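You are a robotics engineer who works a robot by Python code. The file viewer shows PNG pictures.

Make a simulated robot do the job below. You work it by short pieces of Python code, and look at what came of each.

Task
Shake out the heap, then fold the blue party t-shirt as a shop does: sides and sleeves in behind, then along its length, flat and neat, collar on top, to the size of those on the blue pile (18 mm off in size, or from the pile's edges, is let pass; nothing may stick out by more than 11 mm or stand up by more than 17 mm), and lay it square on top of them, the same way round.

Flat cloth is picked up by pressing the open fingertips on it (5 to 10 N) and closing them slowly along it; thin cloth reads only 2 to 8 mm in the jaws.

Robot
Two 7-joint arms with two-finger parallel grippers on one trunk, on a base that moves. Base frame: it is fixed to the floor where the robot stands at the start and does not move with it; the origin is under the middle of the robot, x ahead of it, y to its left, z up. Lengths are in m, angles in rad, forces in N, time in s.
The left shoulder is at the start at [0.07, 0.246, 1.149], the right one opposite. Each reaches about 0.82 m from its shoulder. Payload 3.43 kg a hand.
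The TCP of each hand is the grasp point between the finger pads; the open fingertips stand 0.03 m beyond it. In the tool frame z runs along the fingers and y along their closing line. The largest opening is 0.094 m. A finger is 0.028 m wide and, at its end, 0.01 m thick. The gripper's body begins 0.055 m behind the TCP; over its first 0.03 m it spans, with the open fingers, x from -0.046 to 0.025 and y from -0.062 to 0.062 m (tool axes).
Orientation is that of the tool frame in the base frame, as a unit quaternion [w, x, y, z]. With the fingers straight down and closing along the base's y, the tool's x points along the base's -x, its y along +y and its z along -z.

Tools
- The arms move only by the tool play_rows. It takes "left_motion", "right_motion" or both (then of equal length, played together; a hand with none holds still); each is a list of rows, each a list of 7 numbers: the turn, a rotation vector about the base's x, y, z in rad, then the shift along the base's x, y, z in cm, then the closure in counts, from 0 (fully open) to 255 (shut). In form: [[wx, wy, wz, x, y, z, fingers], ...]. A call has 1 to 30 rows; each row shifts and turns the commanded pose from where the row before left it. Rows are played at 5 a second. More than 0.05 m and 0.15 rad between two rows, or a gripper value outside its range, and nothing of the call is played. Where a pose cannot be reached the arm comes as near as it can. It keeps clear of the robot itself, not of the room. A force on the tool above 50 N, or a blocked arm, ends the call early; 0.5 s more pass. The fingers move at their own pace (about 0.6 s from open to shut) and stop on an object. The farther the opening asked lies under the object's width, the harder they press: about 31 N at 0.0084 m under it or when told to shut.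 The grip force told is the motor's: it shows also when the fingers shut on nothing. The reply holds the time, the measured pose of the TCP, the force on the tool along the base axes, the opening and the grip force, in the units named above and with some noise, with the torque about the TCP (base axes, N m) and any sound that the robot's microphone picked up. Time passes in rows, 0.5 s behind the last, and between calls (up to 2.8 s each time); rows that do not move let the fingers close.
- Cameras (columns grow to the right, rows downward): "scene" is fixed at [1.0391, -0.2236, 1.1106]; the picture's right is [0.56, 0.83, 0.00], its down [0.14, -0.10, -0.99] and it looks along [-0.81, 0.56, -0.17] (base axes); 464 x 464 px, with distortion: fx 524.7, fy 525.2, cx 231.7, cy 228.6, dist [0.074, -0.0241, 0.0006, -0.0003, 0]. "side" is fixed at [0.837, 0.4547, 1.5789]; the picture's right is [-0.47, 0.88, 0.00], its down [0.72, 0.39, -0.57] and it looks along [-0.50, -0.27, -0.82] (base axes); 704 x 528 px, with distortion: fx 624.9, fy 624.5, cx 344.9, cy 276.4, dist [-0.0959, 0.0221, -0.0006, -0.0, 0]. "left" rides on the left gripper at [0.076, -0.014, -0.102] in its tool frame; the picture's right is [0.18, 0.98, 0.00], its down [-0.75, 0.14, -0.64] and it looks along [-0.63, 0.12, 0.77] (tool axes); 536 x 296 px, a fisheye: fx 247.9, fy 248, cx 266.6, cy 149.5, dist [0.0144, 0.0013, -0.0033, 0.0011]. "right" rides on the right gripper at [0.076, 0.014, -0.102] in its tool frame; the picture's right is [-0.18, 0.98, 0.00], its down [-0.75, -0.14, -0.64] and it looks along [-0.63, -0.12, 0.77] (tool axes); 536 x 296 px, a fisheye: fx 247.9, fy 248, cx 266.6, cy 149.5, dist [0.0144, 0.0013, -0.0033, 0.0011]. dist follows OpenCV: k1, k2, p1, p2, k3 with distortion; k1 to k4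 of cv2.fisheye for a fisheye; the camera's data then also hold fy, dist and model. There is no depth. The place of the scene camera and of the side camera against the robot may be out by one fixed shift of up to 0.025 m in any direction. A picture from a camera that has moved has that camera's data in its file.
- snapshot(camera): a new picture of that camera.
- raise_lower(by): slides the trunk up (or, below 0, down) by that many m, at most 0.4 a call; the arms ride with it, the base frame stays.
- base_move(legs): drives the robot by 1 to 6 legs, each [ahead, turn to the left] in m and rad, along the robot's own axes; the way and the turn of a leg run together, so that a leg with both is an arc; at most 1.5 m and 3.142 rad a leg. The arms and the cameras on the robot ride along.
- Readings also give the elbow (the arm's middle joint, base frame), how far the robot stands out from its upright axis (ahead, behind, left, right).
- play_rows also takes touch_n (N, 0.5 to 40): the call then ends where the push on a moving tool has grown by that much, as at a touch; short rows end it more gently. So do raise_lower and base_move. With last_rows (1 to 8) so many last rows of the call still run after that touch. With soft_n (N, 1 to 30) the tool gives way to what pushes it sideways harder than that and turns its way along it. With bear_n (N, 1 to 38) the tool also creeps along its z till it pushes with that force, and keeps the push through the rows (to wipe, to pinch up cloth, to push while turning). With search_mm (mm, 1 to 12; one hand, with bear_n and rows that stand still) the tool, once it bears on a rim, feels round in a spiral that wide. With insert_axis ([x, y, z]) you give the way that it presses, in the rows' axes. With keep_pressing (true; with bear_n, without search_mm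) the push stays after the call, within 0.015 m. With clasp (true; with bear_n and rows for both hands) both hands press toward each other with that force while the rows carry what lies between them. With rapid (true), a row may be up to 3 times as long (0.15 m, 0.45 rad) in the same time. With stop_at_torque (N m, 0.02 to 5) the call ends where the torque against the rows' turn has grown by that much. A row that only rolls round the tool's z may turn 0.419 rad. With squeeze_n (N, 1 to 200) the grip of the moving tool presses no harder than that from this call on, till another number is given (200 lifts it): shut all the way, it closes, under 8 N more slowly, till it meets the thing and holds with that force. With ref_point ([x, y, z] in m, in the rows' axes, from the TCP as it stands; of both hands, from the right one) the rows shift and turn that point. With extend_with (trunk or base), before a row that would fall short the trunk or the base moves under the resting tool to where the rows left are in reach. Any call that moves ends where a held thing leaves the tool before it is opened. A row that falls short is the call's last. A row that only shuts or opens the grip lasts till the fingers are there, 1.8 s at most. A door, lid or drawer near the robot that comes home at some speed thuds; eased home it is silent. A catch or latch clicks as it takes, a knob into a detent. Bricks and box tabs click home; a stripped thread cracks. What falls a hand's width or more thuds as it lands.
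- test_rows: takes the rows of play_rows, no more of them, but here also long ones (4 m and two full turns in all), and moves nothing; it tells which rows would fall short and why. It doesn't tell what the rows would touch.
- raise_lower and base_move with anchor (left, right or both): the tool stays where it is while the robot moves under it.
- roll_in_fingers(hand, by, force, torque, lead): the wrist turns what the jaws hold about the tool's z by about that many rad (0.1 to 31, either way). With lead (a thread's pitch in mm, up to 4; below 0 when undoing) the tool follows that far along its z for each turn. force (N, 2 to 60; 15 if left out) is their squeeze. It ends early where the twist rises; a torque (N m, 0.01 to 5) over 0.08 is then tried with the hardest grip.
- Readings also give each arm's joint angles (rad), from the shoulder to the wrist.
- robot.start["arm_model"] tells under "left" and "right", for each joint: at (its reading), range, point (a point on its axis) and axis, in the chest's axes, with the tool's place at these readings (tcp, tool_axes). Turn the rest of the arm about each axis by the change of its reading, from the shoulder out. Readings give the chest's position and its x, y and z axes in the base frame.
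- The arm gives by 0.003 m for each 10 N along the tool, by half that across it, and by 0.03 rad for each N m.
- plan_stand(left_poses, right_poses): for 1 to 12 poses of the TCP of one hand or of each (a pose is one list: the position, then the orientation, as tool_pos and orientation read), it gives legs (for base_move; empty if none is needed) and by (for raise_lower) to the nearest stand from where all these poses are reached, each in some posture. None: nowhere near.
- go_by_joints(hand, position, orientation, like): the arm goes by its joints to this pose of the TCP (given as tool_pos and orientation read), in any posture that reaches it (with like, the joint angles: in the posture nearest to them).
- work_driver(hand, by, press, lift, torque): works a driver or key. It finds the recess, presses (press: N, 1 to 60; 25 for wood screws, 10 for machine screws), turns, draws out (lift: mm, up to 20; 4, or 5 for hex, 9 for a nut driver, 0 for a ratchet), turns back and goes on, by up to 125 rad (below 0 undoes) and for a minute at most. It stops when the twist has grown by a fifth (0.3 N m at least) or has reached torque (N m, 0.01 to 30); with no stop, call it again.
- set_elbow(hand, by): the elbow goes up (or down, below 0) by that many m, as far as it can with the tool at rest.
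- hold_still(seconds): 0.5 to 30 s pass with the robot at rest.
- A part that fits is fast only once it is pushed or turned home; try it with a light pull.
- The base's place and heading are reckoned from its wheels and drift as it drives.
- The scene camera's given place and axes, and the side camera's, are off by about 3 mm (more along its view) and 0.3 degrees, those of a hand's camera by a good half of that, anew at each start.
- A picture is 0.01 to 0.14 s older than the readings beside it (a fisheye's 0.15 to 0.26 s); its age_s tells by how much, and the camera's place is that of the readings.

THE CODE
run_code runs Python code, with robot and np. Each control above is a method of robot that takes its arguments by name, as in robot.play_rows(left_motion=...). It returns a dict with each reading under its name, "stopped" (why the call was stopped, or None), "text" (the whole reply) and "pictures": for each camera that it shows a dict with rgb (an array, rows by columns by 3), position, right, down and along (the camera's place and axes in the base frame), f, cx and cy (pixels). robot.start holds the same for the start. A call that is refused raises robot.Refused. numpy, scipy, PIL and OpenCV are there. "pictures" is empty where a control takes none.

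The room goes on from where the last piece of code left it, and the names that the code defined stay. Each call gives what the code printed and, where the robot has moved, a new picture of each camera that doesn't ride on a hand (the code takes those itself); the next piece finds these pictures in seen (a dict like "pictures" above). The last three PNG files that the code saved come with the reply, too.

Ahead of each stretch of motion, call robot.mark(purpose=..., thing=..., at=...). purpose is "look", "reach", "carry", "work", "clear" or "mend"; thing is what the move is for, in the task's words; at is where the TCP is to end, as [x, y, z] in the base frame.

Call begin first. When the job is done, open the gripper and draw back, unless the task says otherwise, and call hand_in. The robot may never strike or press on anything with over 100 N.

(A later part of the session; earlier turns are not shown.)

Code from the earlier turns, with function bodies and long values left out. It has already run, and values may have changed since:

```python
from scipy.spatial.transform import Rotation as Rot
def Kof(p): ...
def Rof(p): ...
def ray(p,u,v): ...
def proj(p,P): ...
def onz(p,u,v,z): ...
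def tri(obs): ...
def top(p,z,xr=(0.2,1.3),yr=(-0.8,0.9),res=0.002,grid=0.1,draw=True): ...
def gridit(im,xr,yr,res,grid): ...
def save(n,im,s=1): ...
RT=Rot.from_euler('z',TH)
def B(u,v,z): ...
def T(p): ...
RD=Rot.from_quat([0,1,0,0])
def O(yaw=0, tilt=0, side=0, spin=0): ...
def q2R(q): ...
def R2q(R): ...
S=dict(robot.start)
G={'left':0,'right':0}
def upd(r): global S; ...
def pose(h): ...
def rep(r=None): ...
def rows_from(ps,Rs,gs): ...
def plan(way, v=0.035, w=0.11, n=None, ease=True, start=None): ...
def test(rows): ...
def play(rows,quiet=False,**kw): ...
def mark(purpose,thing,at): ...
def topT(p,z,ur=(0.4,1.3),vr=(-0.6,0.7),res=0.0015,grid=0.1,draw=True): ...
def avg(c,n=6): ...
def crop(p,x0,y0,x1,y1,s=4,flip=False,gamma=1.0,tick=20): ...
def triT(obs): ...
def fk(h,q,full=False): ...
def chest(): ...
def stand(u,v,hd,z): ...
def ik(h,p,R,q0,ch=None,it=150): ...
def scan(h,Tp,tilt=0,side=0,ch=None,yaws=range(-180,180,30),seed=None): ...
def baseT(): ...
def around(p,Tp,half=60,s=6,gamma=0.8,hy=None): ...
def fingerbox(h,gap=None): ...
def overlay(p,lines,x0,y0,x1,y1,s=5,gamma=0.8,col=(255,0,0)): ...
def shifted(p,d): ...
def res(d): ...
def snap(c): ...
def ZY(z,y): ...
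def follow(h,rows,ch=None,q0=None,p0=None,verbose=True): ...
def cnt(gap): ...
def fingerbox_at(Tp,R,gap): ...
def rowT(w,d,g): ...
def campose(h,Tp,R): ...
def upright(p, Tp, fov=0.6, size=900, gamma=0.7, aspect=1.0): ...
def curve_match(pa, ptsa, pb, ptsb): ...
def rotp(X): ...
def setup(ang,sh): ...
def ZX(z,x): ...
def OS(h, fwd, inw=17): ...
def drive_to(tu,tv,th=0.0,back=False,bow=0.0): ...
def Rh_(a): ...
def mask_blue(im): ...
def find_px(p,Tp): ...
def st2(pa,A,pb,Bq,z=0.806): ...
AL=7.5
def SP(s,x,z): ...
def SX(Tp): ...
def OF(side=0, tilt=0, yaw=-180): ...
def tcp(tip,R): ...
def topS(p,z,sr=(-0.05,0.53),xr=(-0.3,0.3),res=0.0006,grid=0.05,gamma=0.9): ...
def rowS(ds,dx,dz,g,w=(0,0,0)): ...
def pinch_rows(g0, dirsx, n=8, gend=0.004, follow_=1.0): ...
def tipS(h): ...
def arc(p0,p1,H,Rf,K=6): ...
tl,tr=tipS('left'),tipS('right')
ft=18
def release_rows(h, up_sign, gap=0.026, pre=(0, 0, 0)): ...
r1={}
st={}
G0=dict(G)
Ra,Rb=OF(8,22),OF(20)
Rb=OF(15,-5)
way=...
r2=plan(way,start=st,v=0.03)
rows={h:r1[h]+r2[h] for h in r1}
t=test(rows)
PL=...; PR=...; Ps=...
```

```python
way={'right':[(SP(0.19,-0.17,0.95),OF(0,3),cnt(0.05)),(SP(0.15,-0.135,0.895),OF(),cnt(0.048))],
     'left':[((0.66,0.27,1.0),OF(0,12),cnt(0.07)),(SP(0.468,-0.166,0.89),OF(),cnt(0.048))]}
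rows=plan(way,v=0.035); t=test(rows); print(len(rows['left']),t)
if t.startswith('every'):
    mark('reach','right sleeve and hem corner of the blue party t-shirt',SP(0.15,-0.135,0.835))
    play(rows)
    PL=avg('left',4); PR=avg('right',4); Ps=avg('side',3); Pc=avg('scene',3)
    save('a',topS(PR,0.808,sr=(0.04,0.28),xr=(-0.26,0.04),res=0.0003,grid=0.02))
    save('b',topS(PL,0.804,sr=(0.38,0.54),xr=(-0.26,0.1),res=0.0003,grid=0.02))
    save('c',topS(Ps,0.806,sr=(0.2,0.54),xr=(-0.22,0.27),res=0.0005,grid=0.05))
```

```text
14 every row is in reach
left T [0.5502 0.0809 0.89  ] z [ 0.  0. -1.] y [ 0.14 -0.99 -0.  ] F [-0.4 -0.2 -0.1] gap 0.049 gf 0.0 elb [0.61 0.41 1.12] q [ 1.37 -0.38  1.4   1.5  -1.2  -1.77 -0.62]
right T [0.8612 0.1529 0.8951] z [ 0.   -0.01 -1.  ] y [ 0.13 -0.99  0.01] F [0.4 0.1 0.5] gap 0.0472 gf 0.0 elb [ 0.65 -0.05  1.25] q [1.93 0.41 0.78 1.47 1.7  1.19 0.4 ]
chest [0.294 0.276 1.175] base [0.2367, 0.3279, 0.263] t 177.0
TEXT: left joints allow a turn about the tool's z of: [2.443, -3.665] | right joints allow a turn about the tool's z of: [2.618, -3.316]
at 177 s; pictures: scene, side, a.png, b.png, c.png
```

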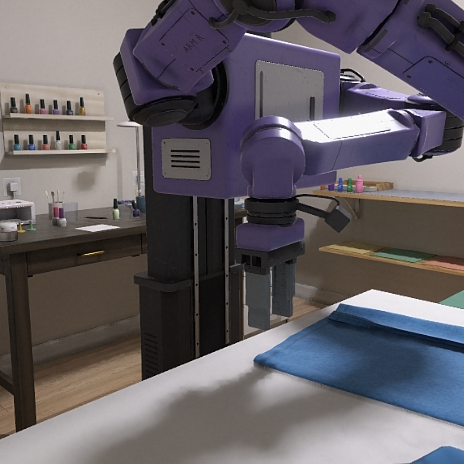

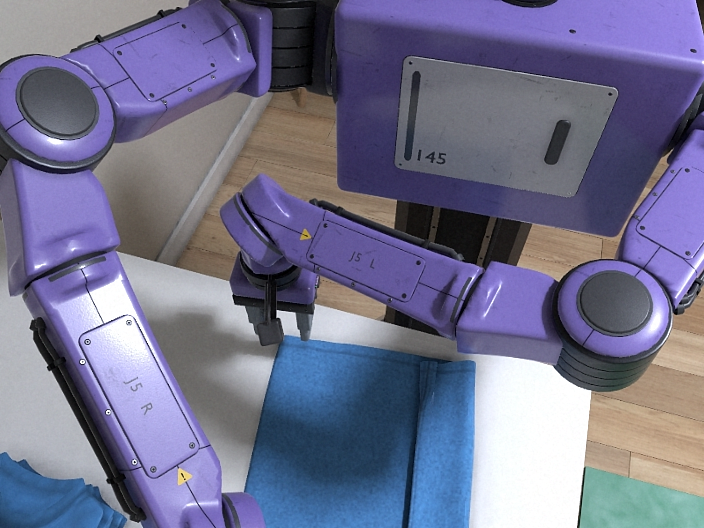

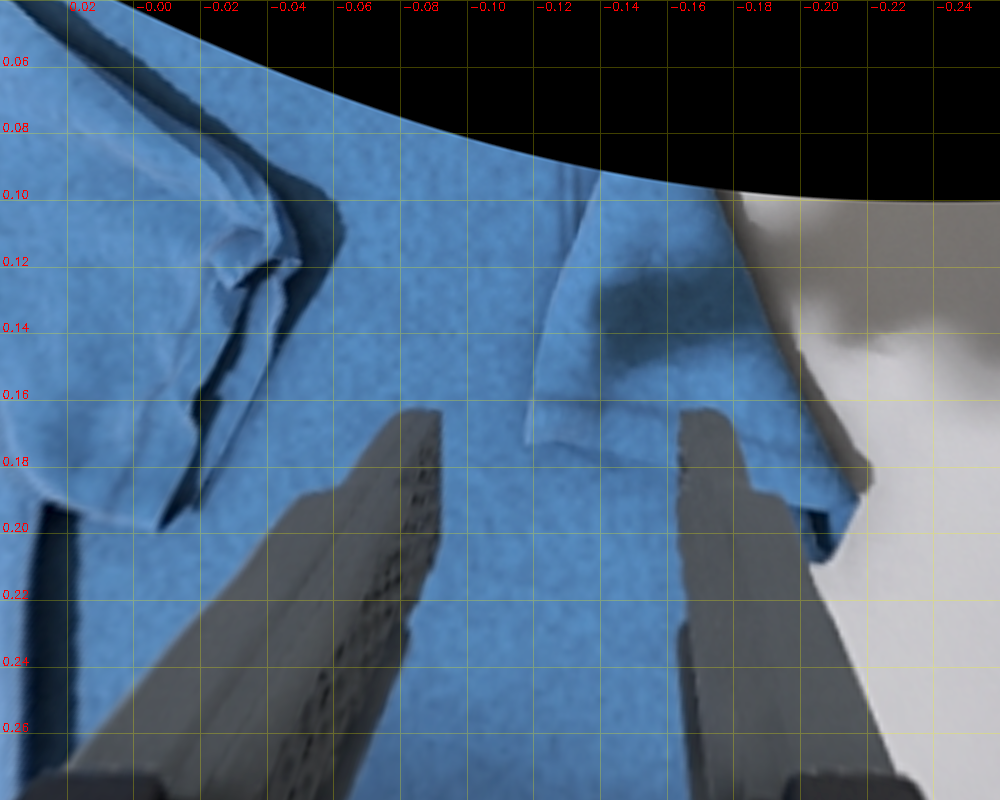

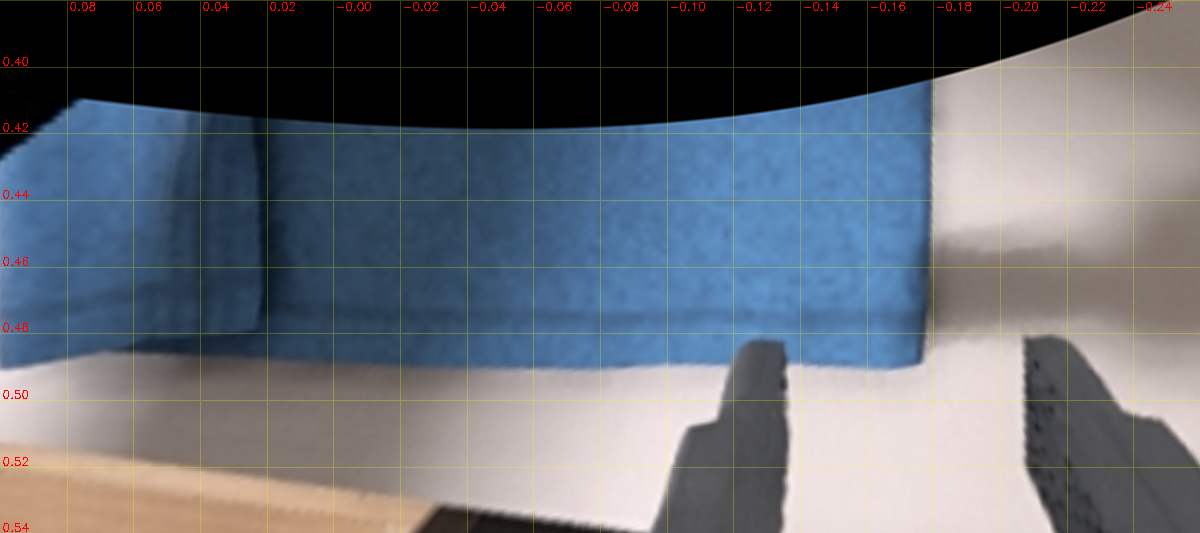

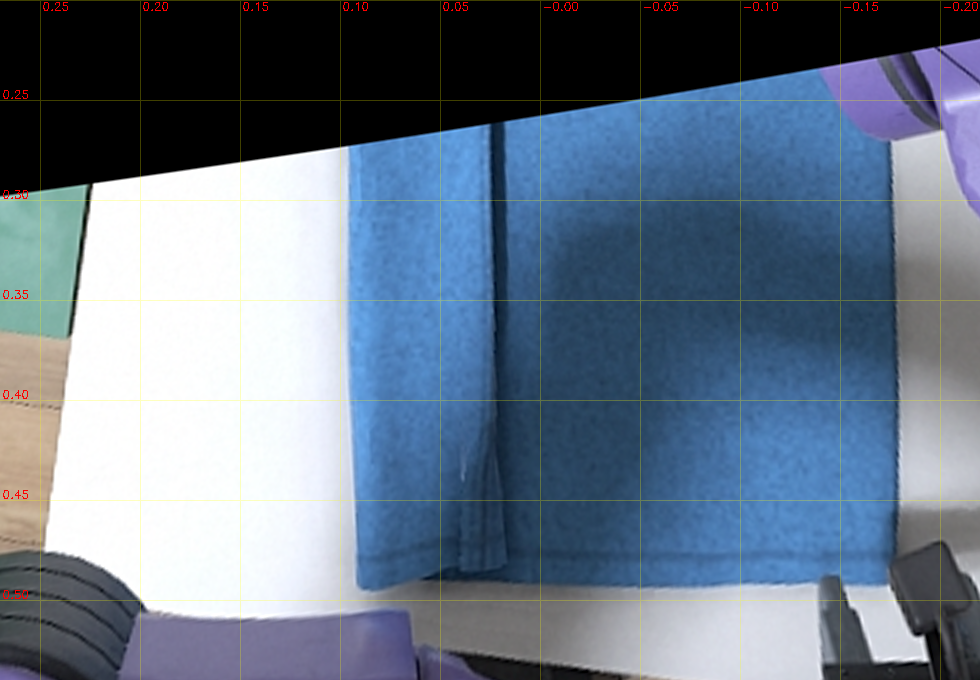

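```python
RK=OF(4)
rows=plan({'right':[(tcp(SP(0.155,-0.128,0.825),RK),RK,cnt(0.04)),(tcp(SP(0.155,-0.128,0.8055),RK),RK,cnt(0.04))],'left':[(SP(0.471,-0.170,0.848),OF(),cnt(0.048)),(SP(0.471,-0.170,0.8295),OF(),cnt(0.048))]},v=0.012)
for h in rows: rows[h]+=[[0,0,0,0,0,0,rows[h][-1][6]]]*2
play(rows); print(tipS('left'),tipS('right'))
PL=avg('left',3); PR=avg('right',3)
save('a',np.vstack([crop(PL,130,20,400,180,4,True,0.7),crop(PR,130,20,400,180,4,True,0.7)]))
```

```text
left T [0.5485 0.0755 0.8634] z [ 0.  0. -1.] y [ 0.13 -0.99 -0.  ] F [ 0.1 -0.4 -0.3] gap 0.049 gf 0.1 elb [0.6 0.4 1.1] q [ 1.32 -0.4   1.36  1.45 -1.26 -1.74 -0.66]
right T [0.8558 0.1562 0.8609] z [-0.01  0.06 -1.  ] y [ 0.13 -0.99 -0.06] F [ 0.8 -0.5  0.3] gap 0.0413 gf 0.1 elb [ 0.65 -0.05  1.23] q [1.85 0.44 0.8  1.46 1.72 1.1  0.4 ]
chest [0.294 0.275 1.174] base [0.2367, 0.3279, 0.263] t 178.2
TEXT: left hand out of reach, approached as far as the arm can: row 4 (row 4: the arm would meet the robot's body; short by 0.009 m and 0.0 rad) | left joints allow a turn about the tool's z of: [1.396, 0.0] | right joints allow a turn about the tool's z of: [2.618, -3.316]
[ 0.47027968 -0.17044853  0.83340024] [ 0.15510509 -0.12877455  0.83095983]
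at 178 s; pictures: scene, side, a.png
```

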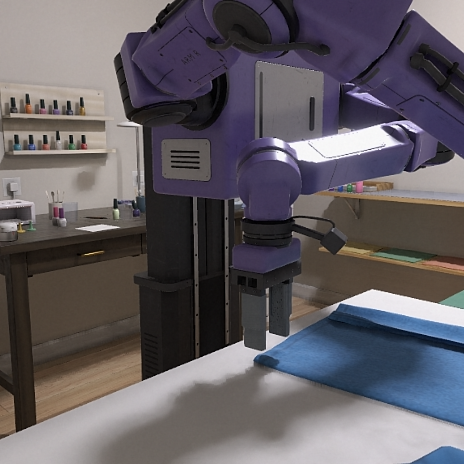

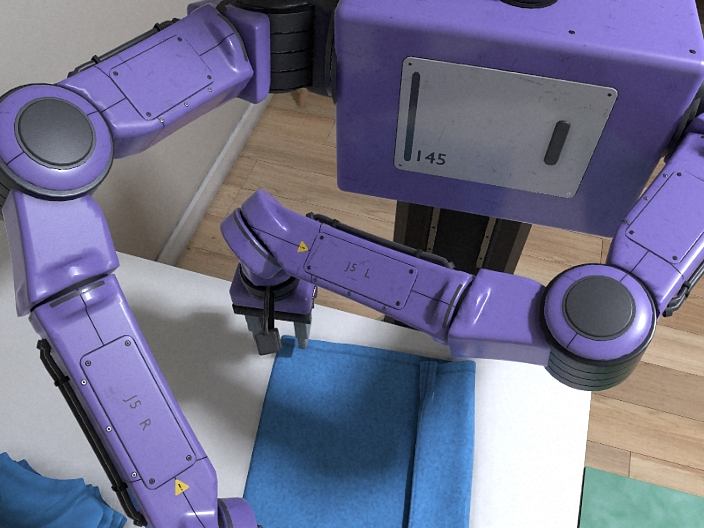

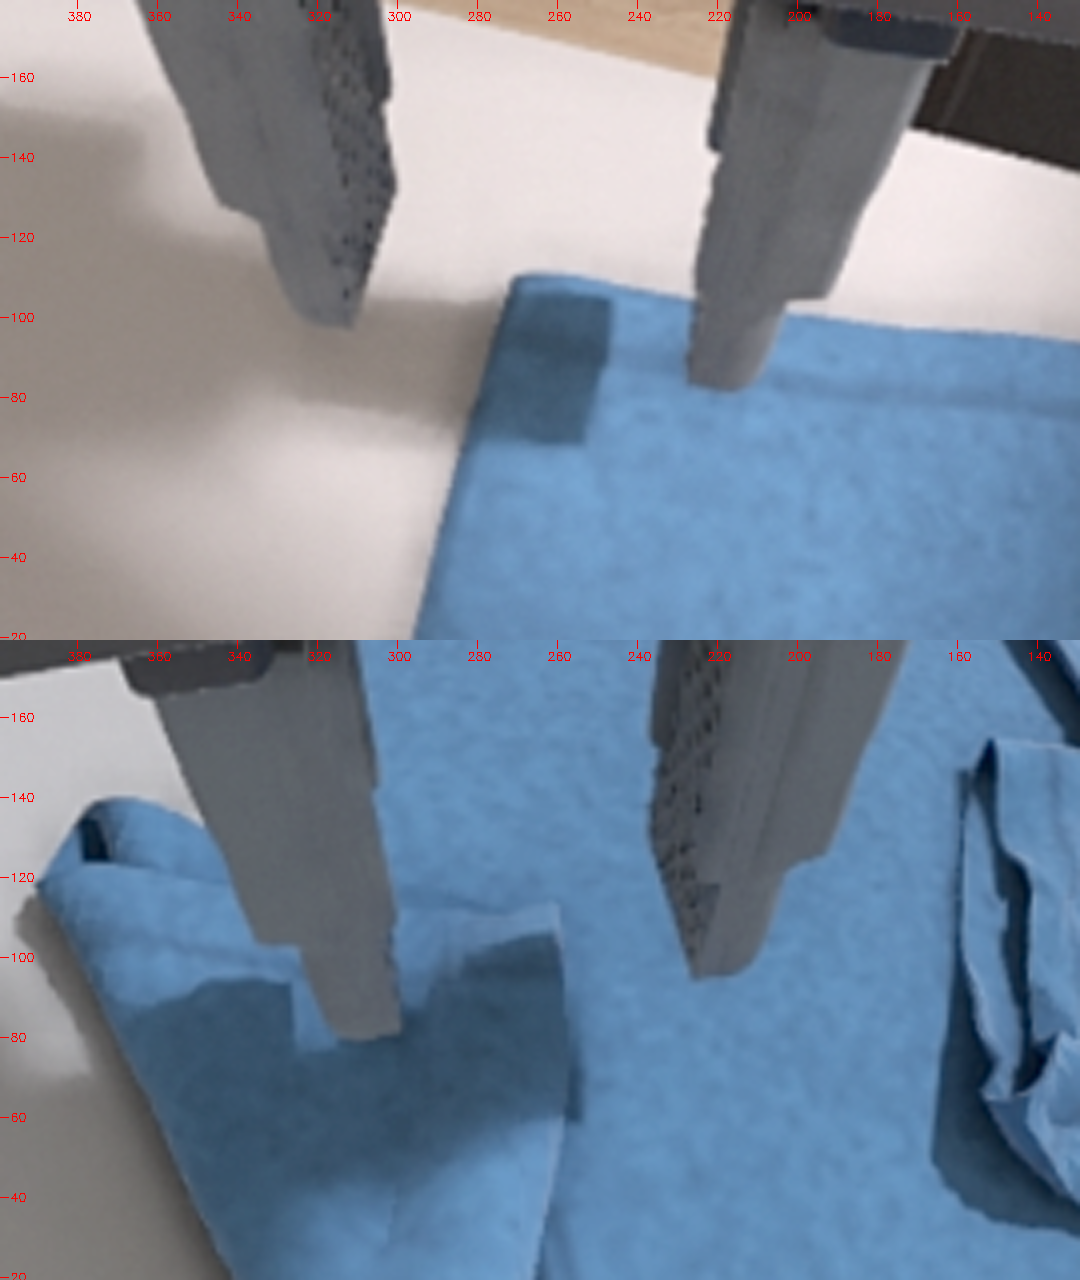

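```python
r=upd(robot.raise_lower(by=-0.06,anchor='both')); rep(r)
dn={'right':[(tcp(SP(0.155,-0.128,0.8055),RK),RK,cnt(0.04))],'left':[(SP(0.471,-0.170,0.8295),OF(),cnt(0.048))]}
rows=plan(dn,v=0.012); print(test(rows))
def Rk(c,ft=15): return RT*Rh_(AL)*Rot.from_euler('y',-ft*c,degrees=True)*Rot.from_euler('x',4-24*c,degrees=True)*Rh_(-180-50*c)*RD
full={'left':dn['left']+arc((0.471,-0.149,0.802),(0.471,-0.04,0.814),0.035,lambda c:OF(-28*c)),'right':dn['right']+arc((0.155,-0.146,0.806),(0.115,0.03,0.822),0.07,Rk)}
print(test(plan(full,v=0.02)))
```

```text
left T [0.5491 0.0758 0.864 ] z [ 0.  0. -1.] y [ 0.13 -0.99 -0.  ] F [ 0.3 -0.5 -0.1] gap 0.049 gf 0.0 elb [0.61 0.41 1.08] q [ 1.43 -0.39  1.47  1.51 -1.12 -1.84 -0.59]
right T [0.8559 0.1561 0.8614] z [-0.01  0.06 -1.  ] y [ 0.13 -0.99 -0.06] F [ 0.1 -0.4  0.8] gap 0.0413 gf 0.2 elb [ 0.64 -0.06  1.2 ] q [1.98 0.47 0.8  1.52 1.75 1.2  0.36]
chest [0.294 0.276 1.115] base [0.2367, 0.3279, 0.263] t 179.8
every row is in reach
every row is in reach
at 180 s; pictures: scene, side
```

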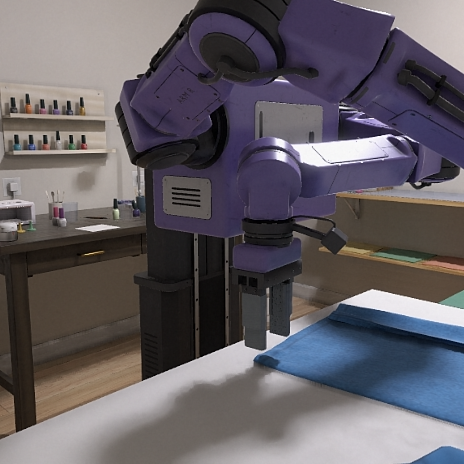

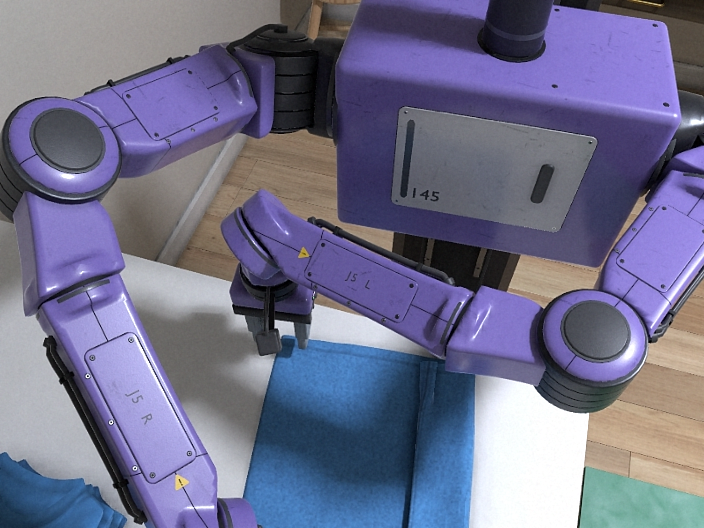

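```python
for h in rows: rows[h]+=[[0,0,0,0,0,0,rows[h][-1][6]]]*2
play(rows); print(tipS('left'),tipS('right'))
PL=avg('left',3); PR=avg('right',3)
save('a',np.vstack([crop(PL,130,20,400,180,4,True,0.7),crop(PR,130,20,400,180,4,True,0.7)]))
```

```text
left T [0.5474 0.0759 0.8323] z [ 0.    0.01 -1.  ] y [ 0.13 -0.99 -0.01] F [ 1.2 -0.1  8.3] gap 0.049 gf 0.1 elb [0.61 0.4  1.06] q [ 1.37 -0.4   1.41  1.48 -1.19 -1.78 -0.62]
right T [0.8557 0.1573 0.836 ] z [-0.    0.07 -1.  ] y [ 0.13 -0.99 -0.07] F [0.5 0.  4.3] gap 0.0411 gf 0.1 elb [ 0.65 -0.06  1.19] q [1.93 0.46 0.8  1.5  1.74 1.14 0.38]
chest [0.294 0.276 1.115] base [0.2367, 0.3279, 0.263] t 181.3
TEXT: left joints allow a turn about the tool's z of: [1.92, -3.665] | right joints allow a turn about the tool's z of: [2.618, -3.316]
[ 0.47118804 -0.16985532  0.8023006 ] [ 0.15486996 -0.12764246  0.80606589]
at 181 s; pictures: scene, side, a.png
```

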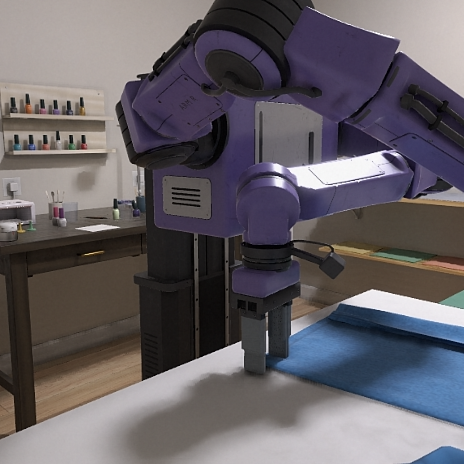

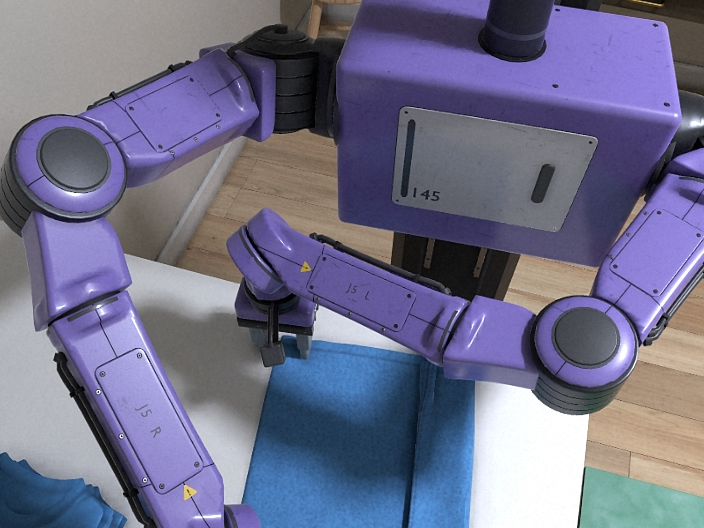

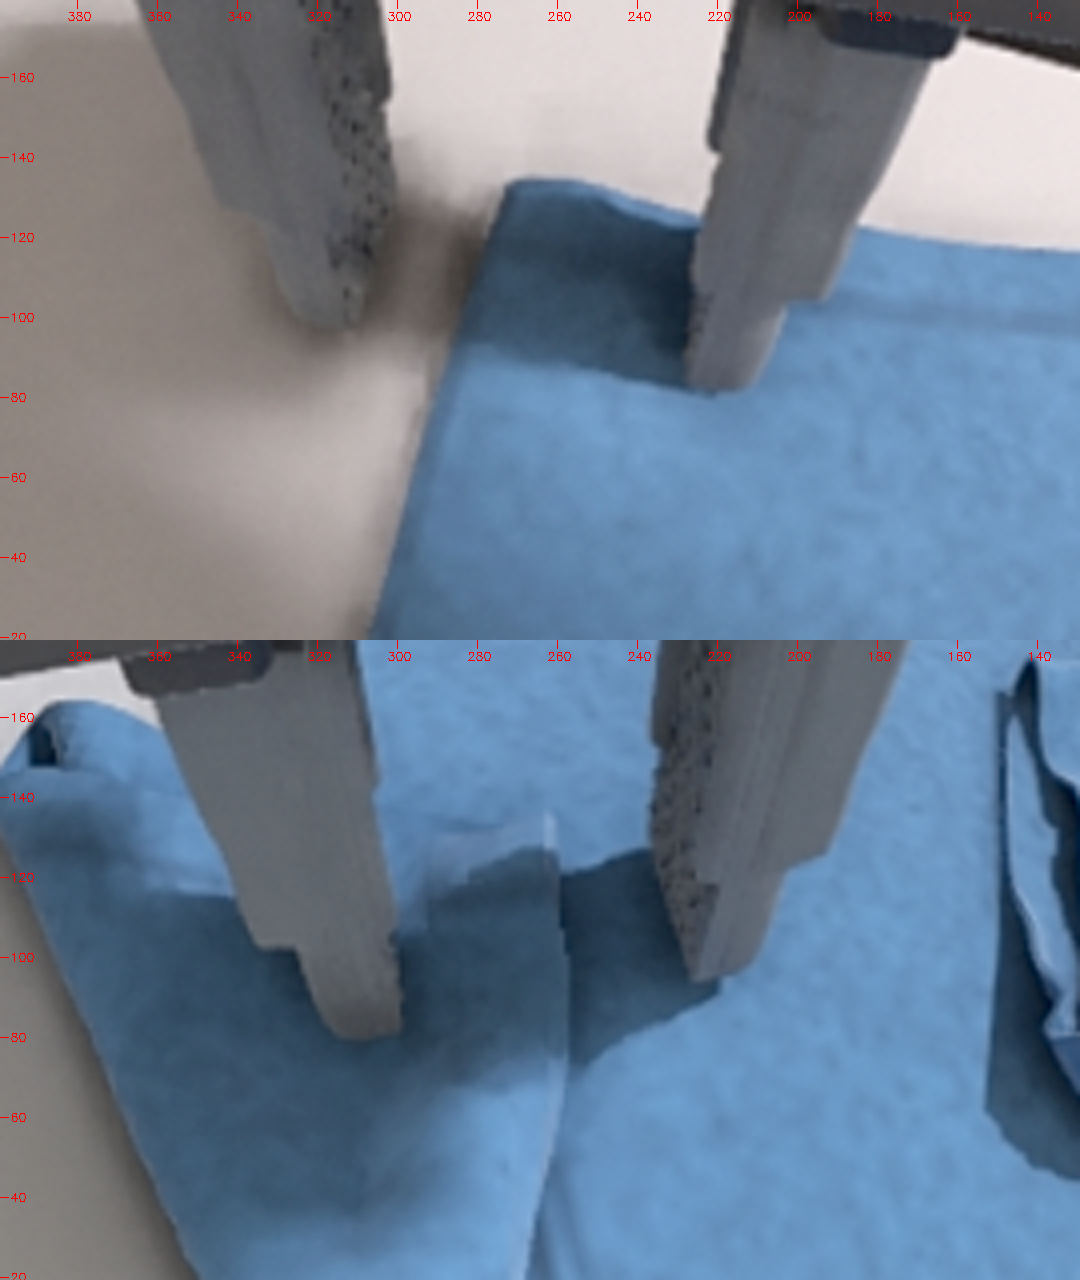

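```python
rows={'left':pinch_rows(0.048,(0,1),n=7),'right':pinch_rows(0.041,(0,-1),n=7)}
r=play(rows); print(tipS('left'),tipS('right'))
PL=avg('left',3); PR=avg('right',3)
save('a',np.vstack([crop(PL,130,20,400,180,4,True,0.7),crop(PR,130,20,400,180,4,True,0.7)]))
```

```text
left T [0.5439 0.0972 0.8324] z [-0. -0. -1.] y [ 0.13 -0.99  0.  ] F [-0.3 -2.3  8.1] gap 0.0047 gf 3.4 elb [0.62 0.42 1.06] q [ 1.39 -0.32  1.4   1.59 -1.2  -1.76 -0.59]
right T [0.8575 0.1397 0.8352] z [-0.    0.07 -1.  ] y [ 0.13 -0.99 -0.07] F [0.5 0.7 2.1] gap 0.0029 gf 31.5 elb [ 0.64 -0.07  1.19] q [1.93 0.5  0.78 1.51 1.74 1.14 0.35]
chest [0.294 0.276 1.115] base [0.2367, 0.3279, 0.263] t 188.4
TEXT: left joints allow a turn about the tool's z of: [2.443, -2.443] | right joints allow a turn about the tool's z of: [3.142, -3.316]
[ 0.47207061 -0.14847885  0.80240006] [ 0.15537996 -0.1452577   0.8052699 ]
at 188 s; pictures: scene, side, a.png
```

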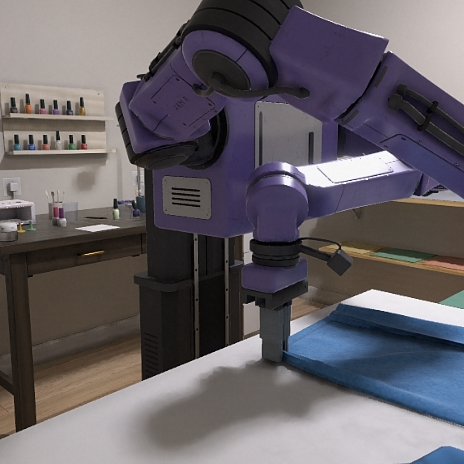

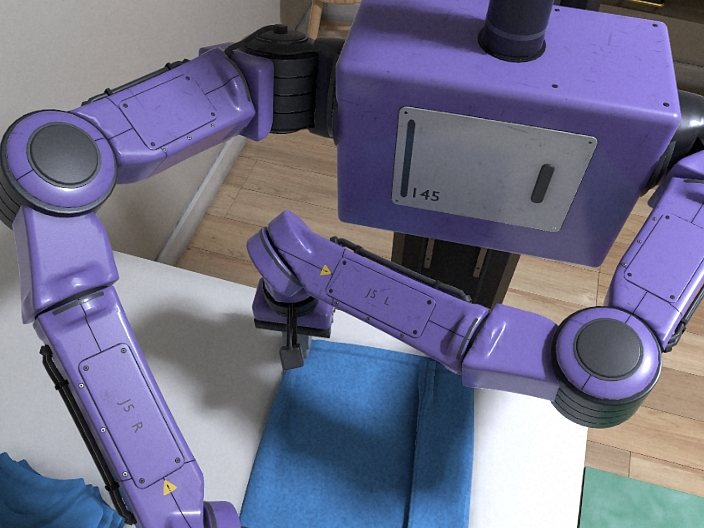

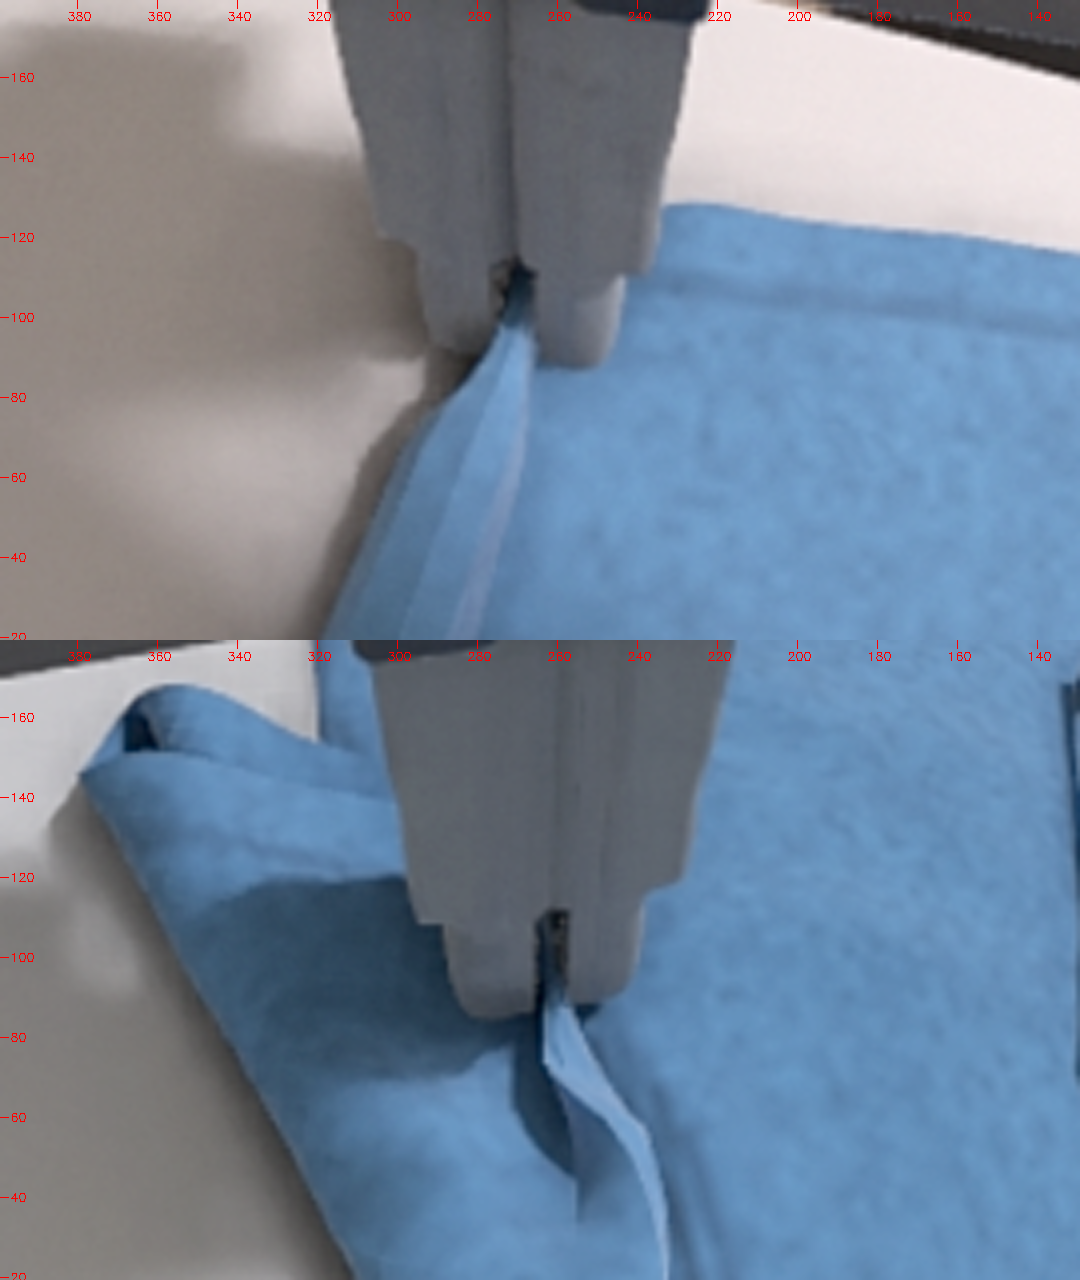

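```python
tl,tr=tipS('left'),tipS('right')
def Rk(c,ft,sd): return RT*Rh_(AL)*Rot.from_euler('y',-ft*c,degrees=True)*Rot.from_euler('x',4+(sd-4)*c,degrees=True)*Rh_(-180-50*c)*RD
wp=[(0.08,0.151,-0.137,0.845),(0.28,0.142,-0.098,0.885),(0.55,0.133,-0.04,0.892),(0.8,0.128,0.008,0.862),(0.95,0.126,0.034,0.834),(1,0.126,0.044,0.819)]
for ft,sd in [(-8,-8),(0,-8),(5,0)]:
    way={'left':arc(tl,(tl[0],-0.041,0.8145),0.035,lambda c:OF(-28*c)),'right':[(tcp(SP(s,x,z),Rk(c,ft,sd)),Rk(c,ft,sd)) for c,s,x,z in wp]}
    rows=plan(way,v=0.018); print(ft,sd,len(rows['left']),test(rows))
    Re=Rk(1,ft,sd); w2={'left':way['left']+[way['left'][-1]],'right':way['right']+[(tcp(SP(0.10,0.062,0.818),Re),Re)]}; print('   ',test(plan(w2,v=0.018)))
```

```text
-8 -8 17 every row is in reach
    right hand would fall short: row 18, 19 (row 18: joint 2 at its end (1 is at the shoulder); short by 0.009 m and 0.0 rad; no clear posture reaches the last pose from here; it does with the base 0.1 m ahead and 0.0 to the left; it does with the tool turned by [0.454, -0.262, 0.0] rad about the base axes; with extend_with the robot looks for a place from which the rows are in reach)
0 -8 17 every row is in reach
    every row is in reach
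5 0 17 every row is in reach
    every row is in reach
at 188 s; pictures: scene, side
```

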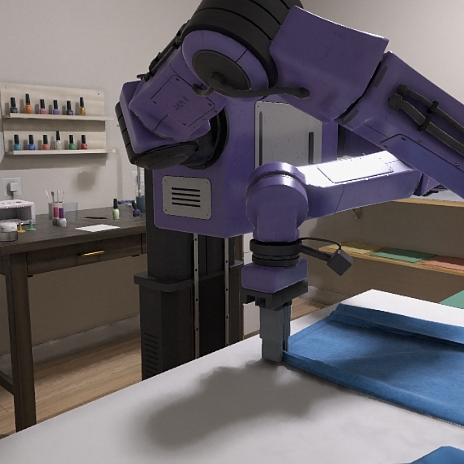

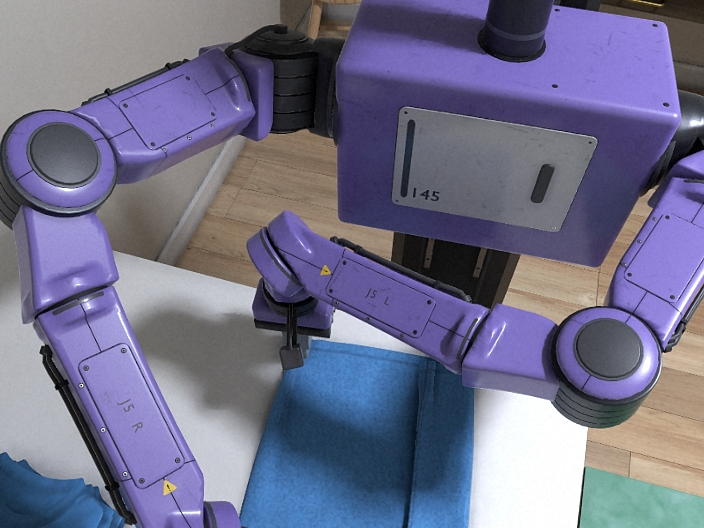

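```python
ft,sd=0,-8
way={'left':arc(tl,(tl[0],-0.041,0.8145),0.035,lambda c:OF(-28*c)),'right':[(tcp(SP(s,x,z),Rk(c,ft,sd)),Rk(c,ft,sd)) for c,s,x,z in wp]}
rows=plan(way,v=0.015)
mark('work','fold the right side and sleeve of the blue party t-shirt in',way['right'][-1][0])
play(rows); print(tipS('left'),tipS('right'))
PL=avg('left',3); PR=avg('right',3); Ps=avg('side',3); Pc=avg('scene',3)
save('a',np.vstack([crop(PL,60,0,476,180,2.8,True,0.7),crop(PR,60,0,476,180,2.8,True,0.7)]))
save('b',topS(Ps,0.806,sr=(0.2,0.54),xr=(-0.22,0.27),res=0.0005,grid=0.05))
save('c',topS(PR,0.808,sr=(-0.03,0.35),xr=(-0.2,0.2),res=0.0005,grid=0.05))
```

```text
left T [0.5284 0.2184 0.8377] z [ 0.07 -0.46 -0.88] y [ 0.12 -0.88  0.47] F [-0.1 -0.6  0.7] gap 0.0047 gf 3.8 elb [0.6  0.63 1.01] q [ 1.18  0.42  1.42  2.35 -1.87 -1.39 -0.68]
right T [0.8621 0.3369 0.8484] z [ 0.02 -0.13 -0.99] y [-0.68 -0.73  0.09] F [-0.4 -0.8 -0.2] gap 0.0029 gf 31.3 elb [0.65 0.13 1.16] q [ 1.8  -0.19  0.81  0.92  1.78  1.46  1.27]
chest [0.294 0.276 1.115] base [0.2367, 0.3279, 0.263] t 193.0
TEXT: left joints allow a turn about the tool's z of: [2.793, -2.793] | right joints allow a turn about the tool's z of: [1.745, -4.189]
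[ 0.47147673 -0.04032387  0.81120029] [0.1252738  0.04366247 0.81866371]
at 193 s; pictures: scene, side, a.png, b.png, c.png
```

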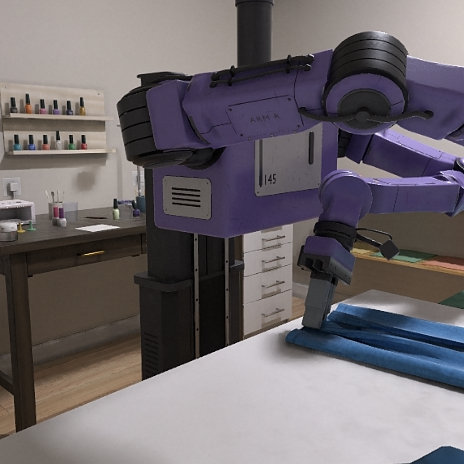

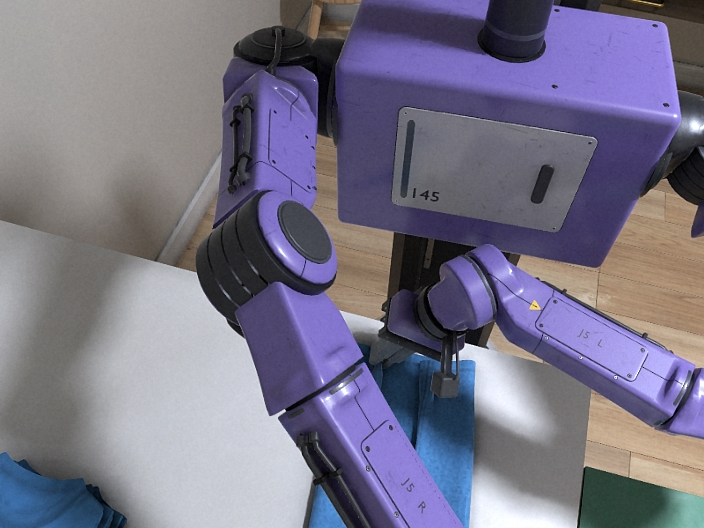

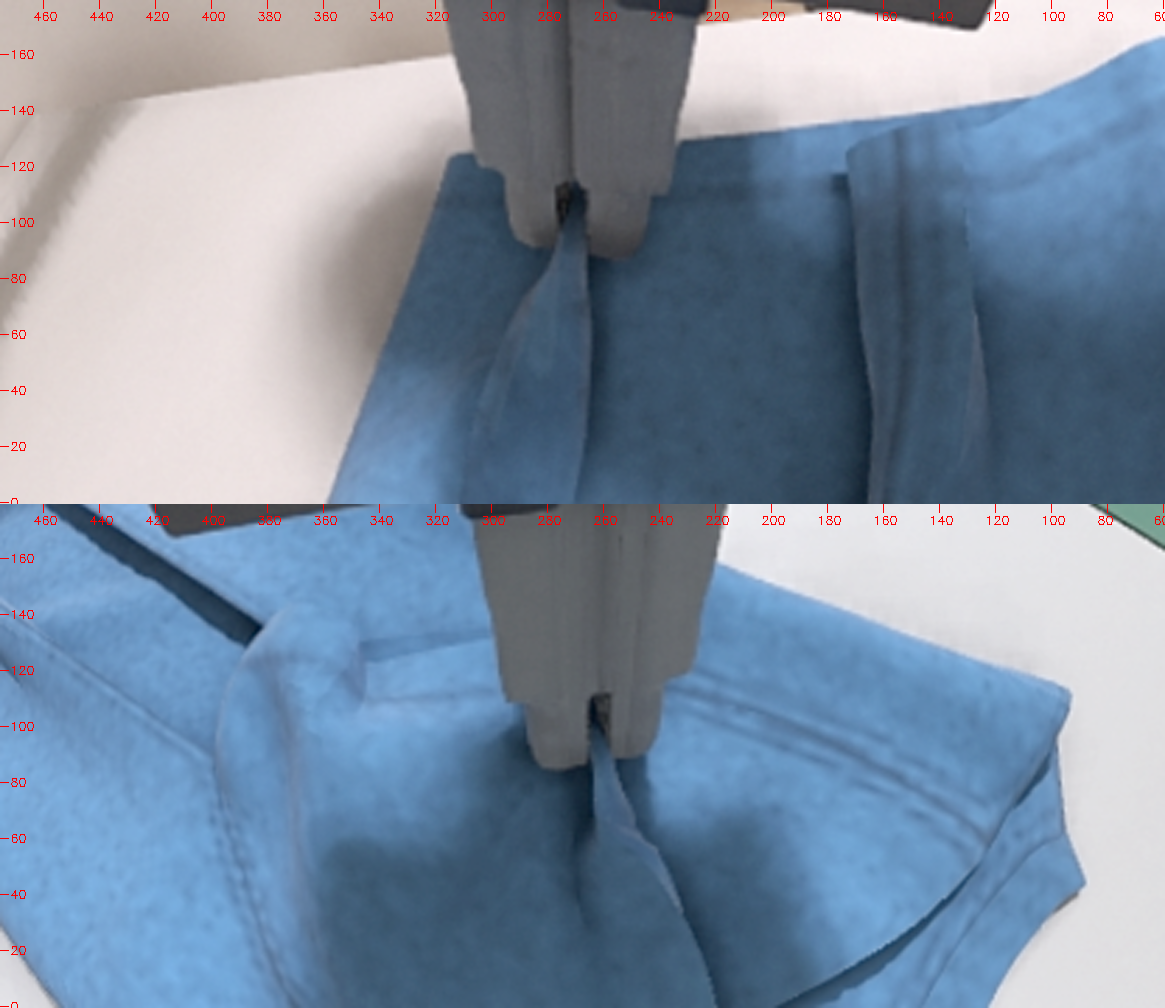

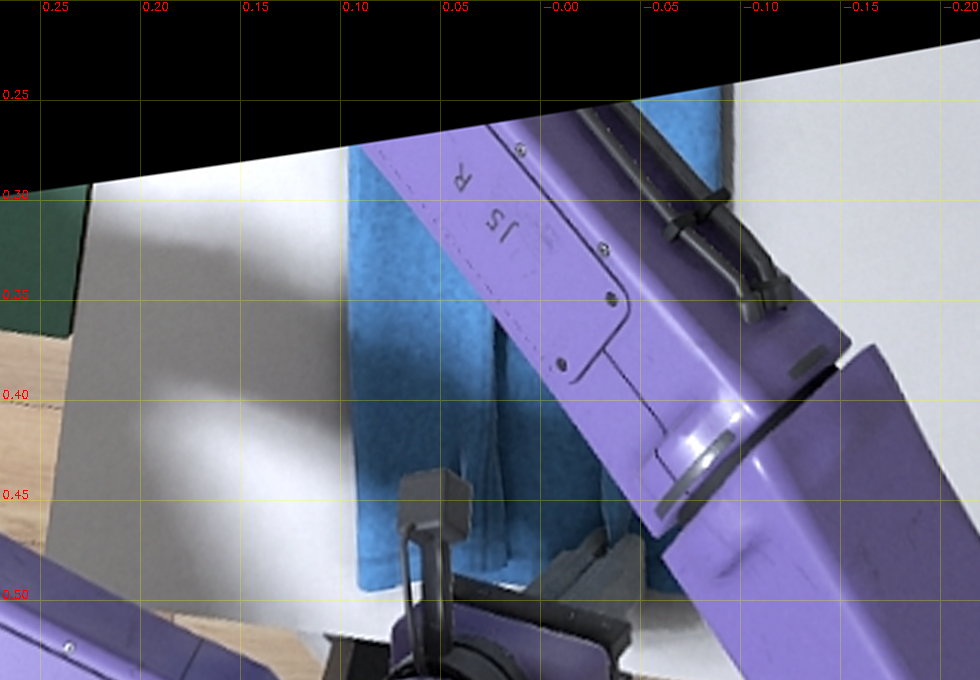

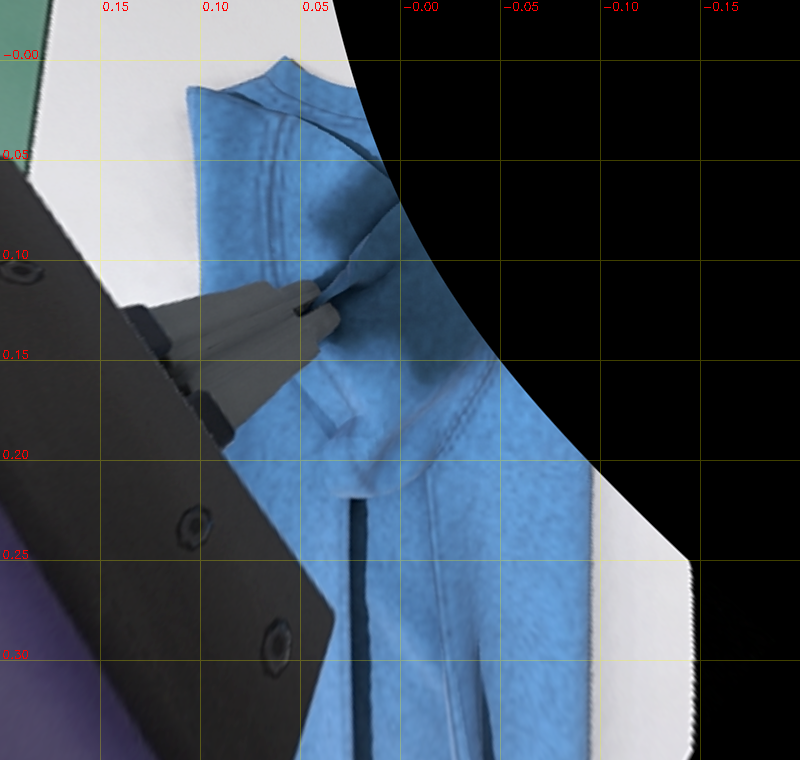

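```python
save('c',topS(PL,0.806,sr=(0.38,0.54),xr=(-0.16,0.14),res=0.0003,grid=0.02))
r1={};st={}
r1['left'],st['left']=release_rows('left',1)
p,R=pose('right'); r1['right']=[[0,0,0,0,0,0,255]]*2+[[0,0,0,0,0,0,cnt(0.016)]]*2; st['right']=(p,R)
G0=dict(G); G['left']=cnt(0.026); G['right']=cnt(0.016)
Ra=OF(-8,-3); Re=Rk(1,6,0); Re2=Rk(1,12,4)
way={'left':[(tcp(SP(0.471,-0.015,0.818),OF(-15)),OF(-15),cnt(0.024)),(tcp(SP(0.471,0.015,0.825),Ra),Ra,cnt(0.022)),(SP(0.42,0.06,0.92),OF(0,-8),cnt(0.05)),((0.66,0.42,1.0),OF(0,0,-135),cnt(0.07))],
     'right':[(tcp(SP(0.11,0.054,0.818),Re),Re,cnt(0.016)),(tcp(SP(0.092,0.066,0.821),Re2),Re2,cnt(0.016)),(SP(0.12,0.03,0.92),OF(4,22,-215),cnt(0.06)),((0.80,0.17,1.03),OF(12,32,-200),0)]}
r2=plan(way,start=st,v=0.028); G.update(G0)
rows={h:r1[h]+r2[h] for h in r1}; t=test(rows); print(len(rows['left']),t)
if t.startswith('every'):
    mark('clear','right side of the blue party t-shirt',(0.80,0.17,1.03))
    play(rows)
    PL=avg('left',4); PR=avg('right',4); Ps=avg('side',3); Pc=avg('scene',3)
    save('a',topS(Ps,0.806,sr=(0.2,0.54),xr=(-0.22,0.27),res=0.0005,grid=0.05))
    save('b',topS(PR,0.808,sr=(-0.05,0.4),xr=(-0.2,0.2),res=0.0005,grid=0.05))
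```

```text
20 every row is in reach
left T [0.66   0.4205 0.9996] z [-0.01 -0.   -1.  ] y [ 0.8  -0.61 -0.  ] F [ 0.3 -0.7 -0.6] gap 0.0693 gf 0.0 elb [0.54 0.73 1.18] q [ 1.89  0.84  1.5   2.2  -0.68 -1.92 -0.31]
right T [0.8    0.1702 1.0298] z [ 0.49  0.27 -0.83] y [-0.07 -0.94 -0.35] F [-0.4 -0.5  0.7] gap 0.0923 gf 0.0 elb [ 0.52 -0.14  1.3 ] q [2.61 0.76 0.69 2.17 1.48 0.83 1.25]
chest [0.294 0.276 1.114] base [0.2367, 0.3279, 0.263] t 197.6
TEXT: left joints allow a turn about the tool's z of: [3.316, -4.363] | right joints allow a turn about the tool's z of: [1.745, -4.189]
at 198 s; pictures: scene, side, c.png, a.png, b.png
```

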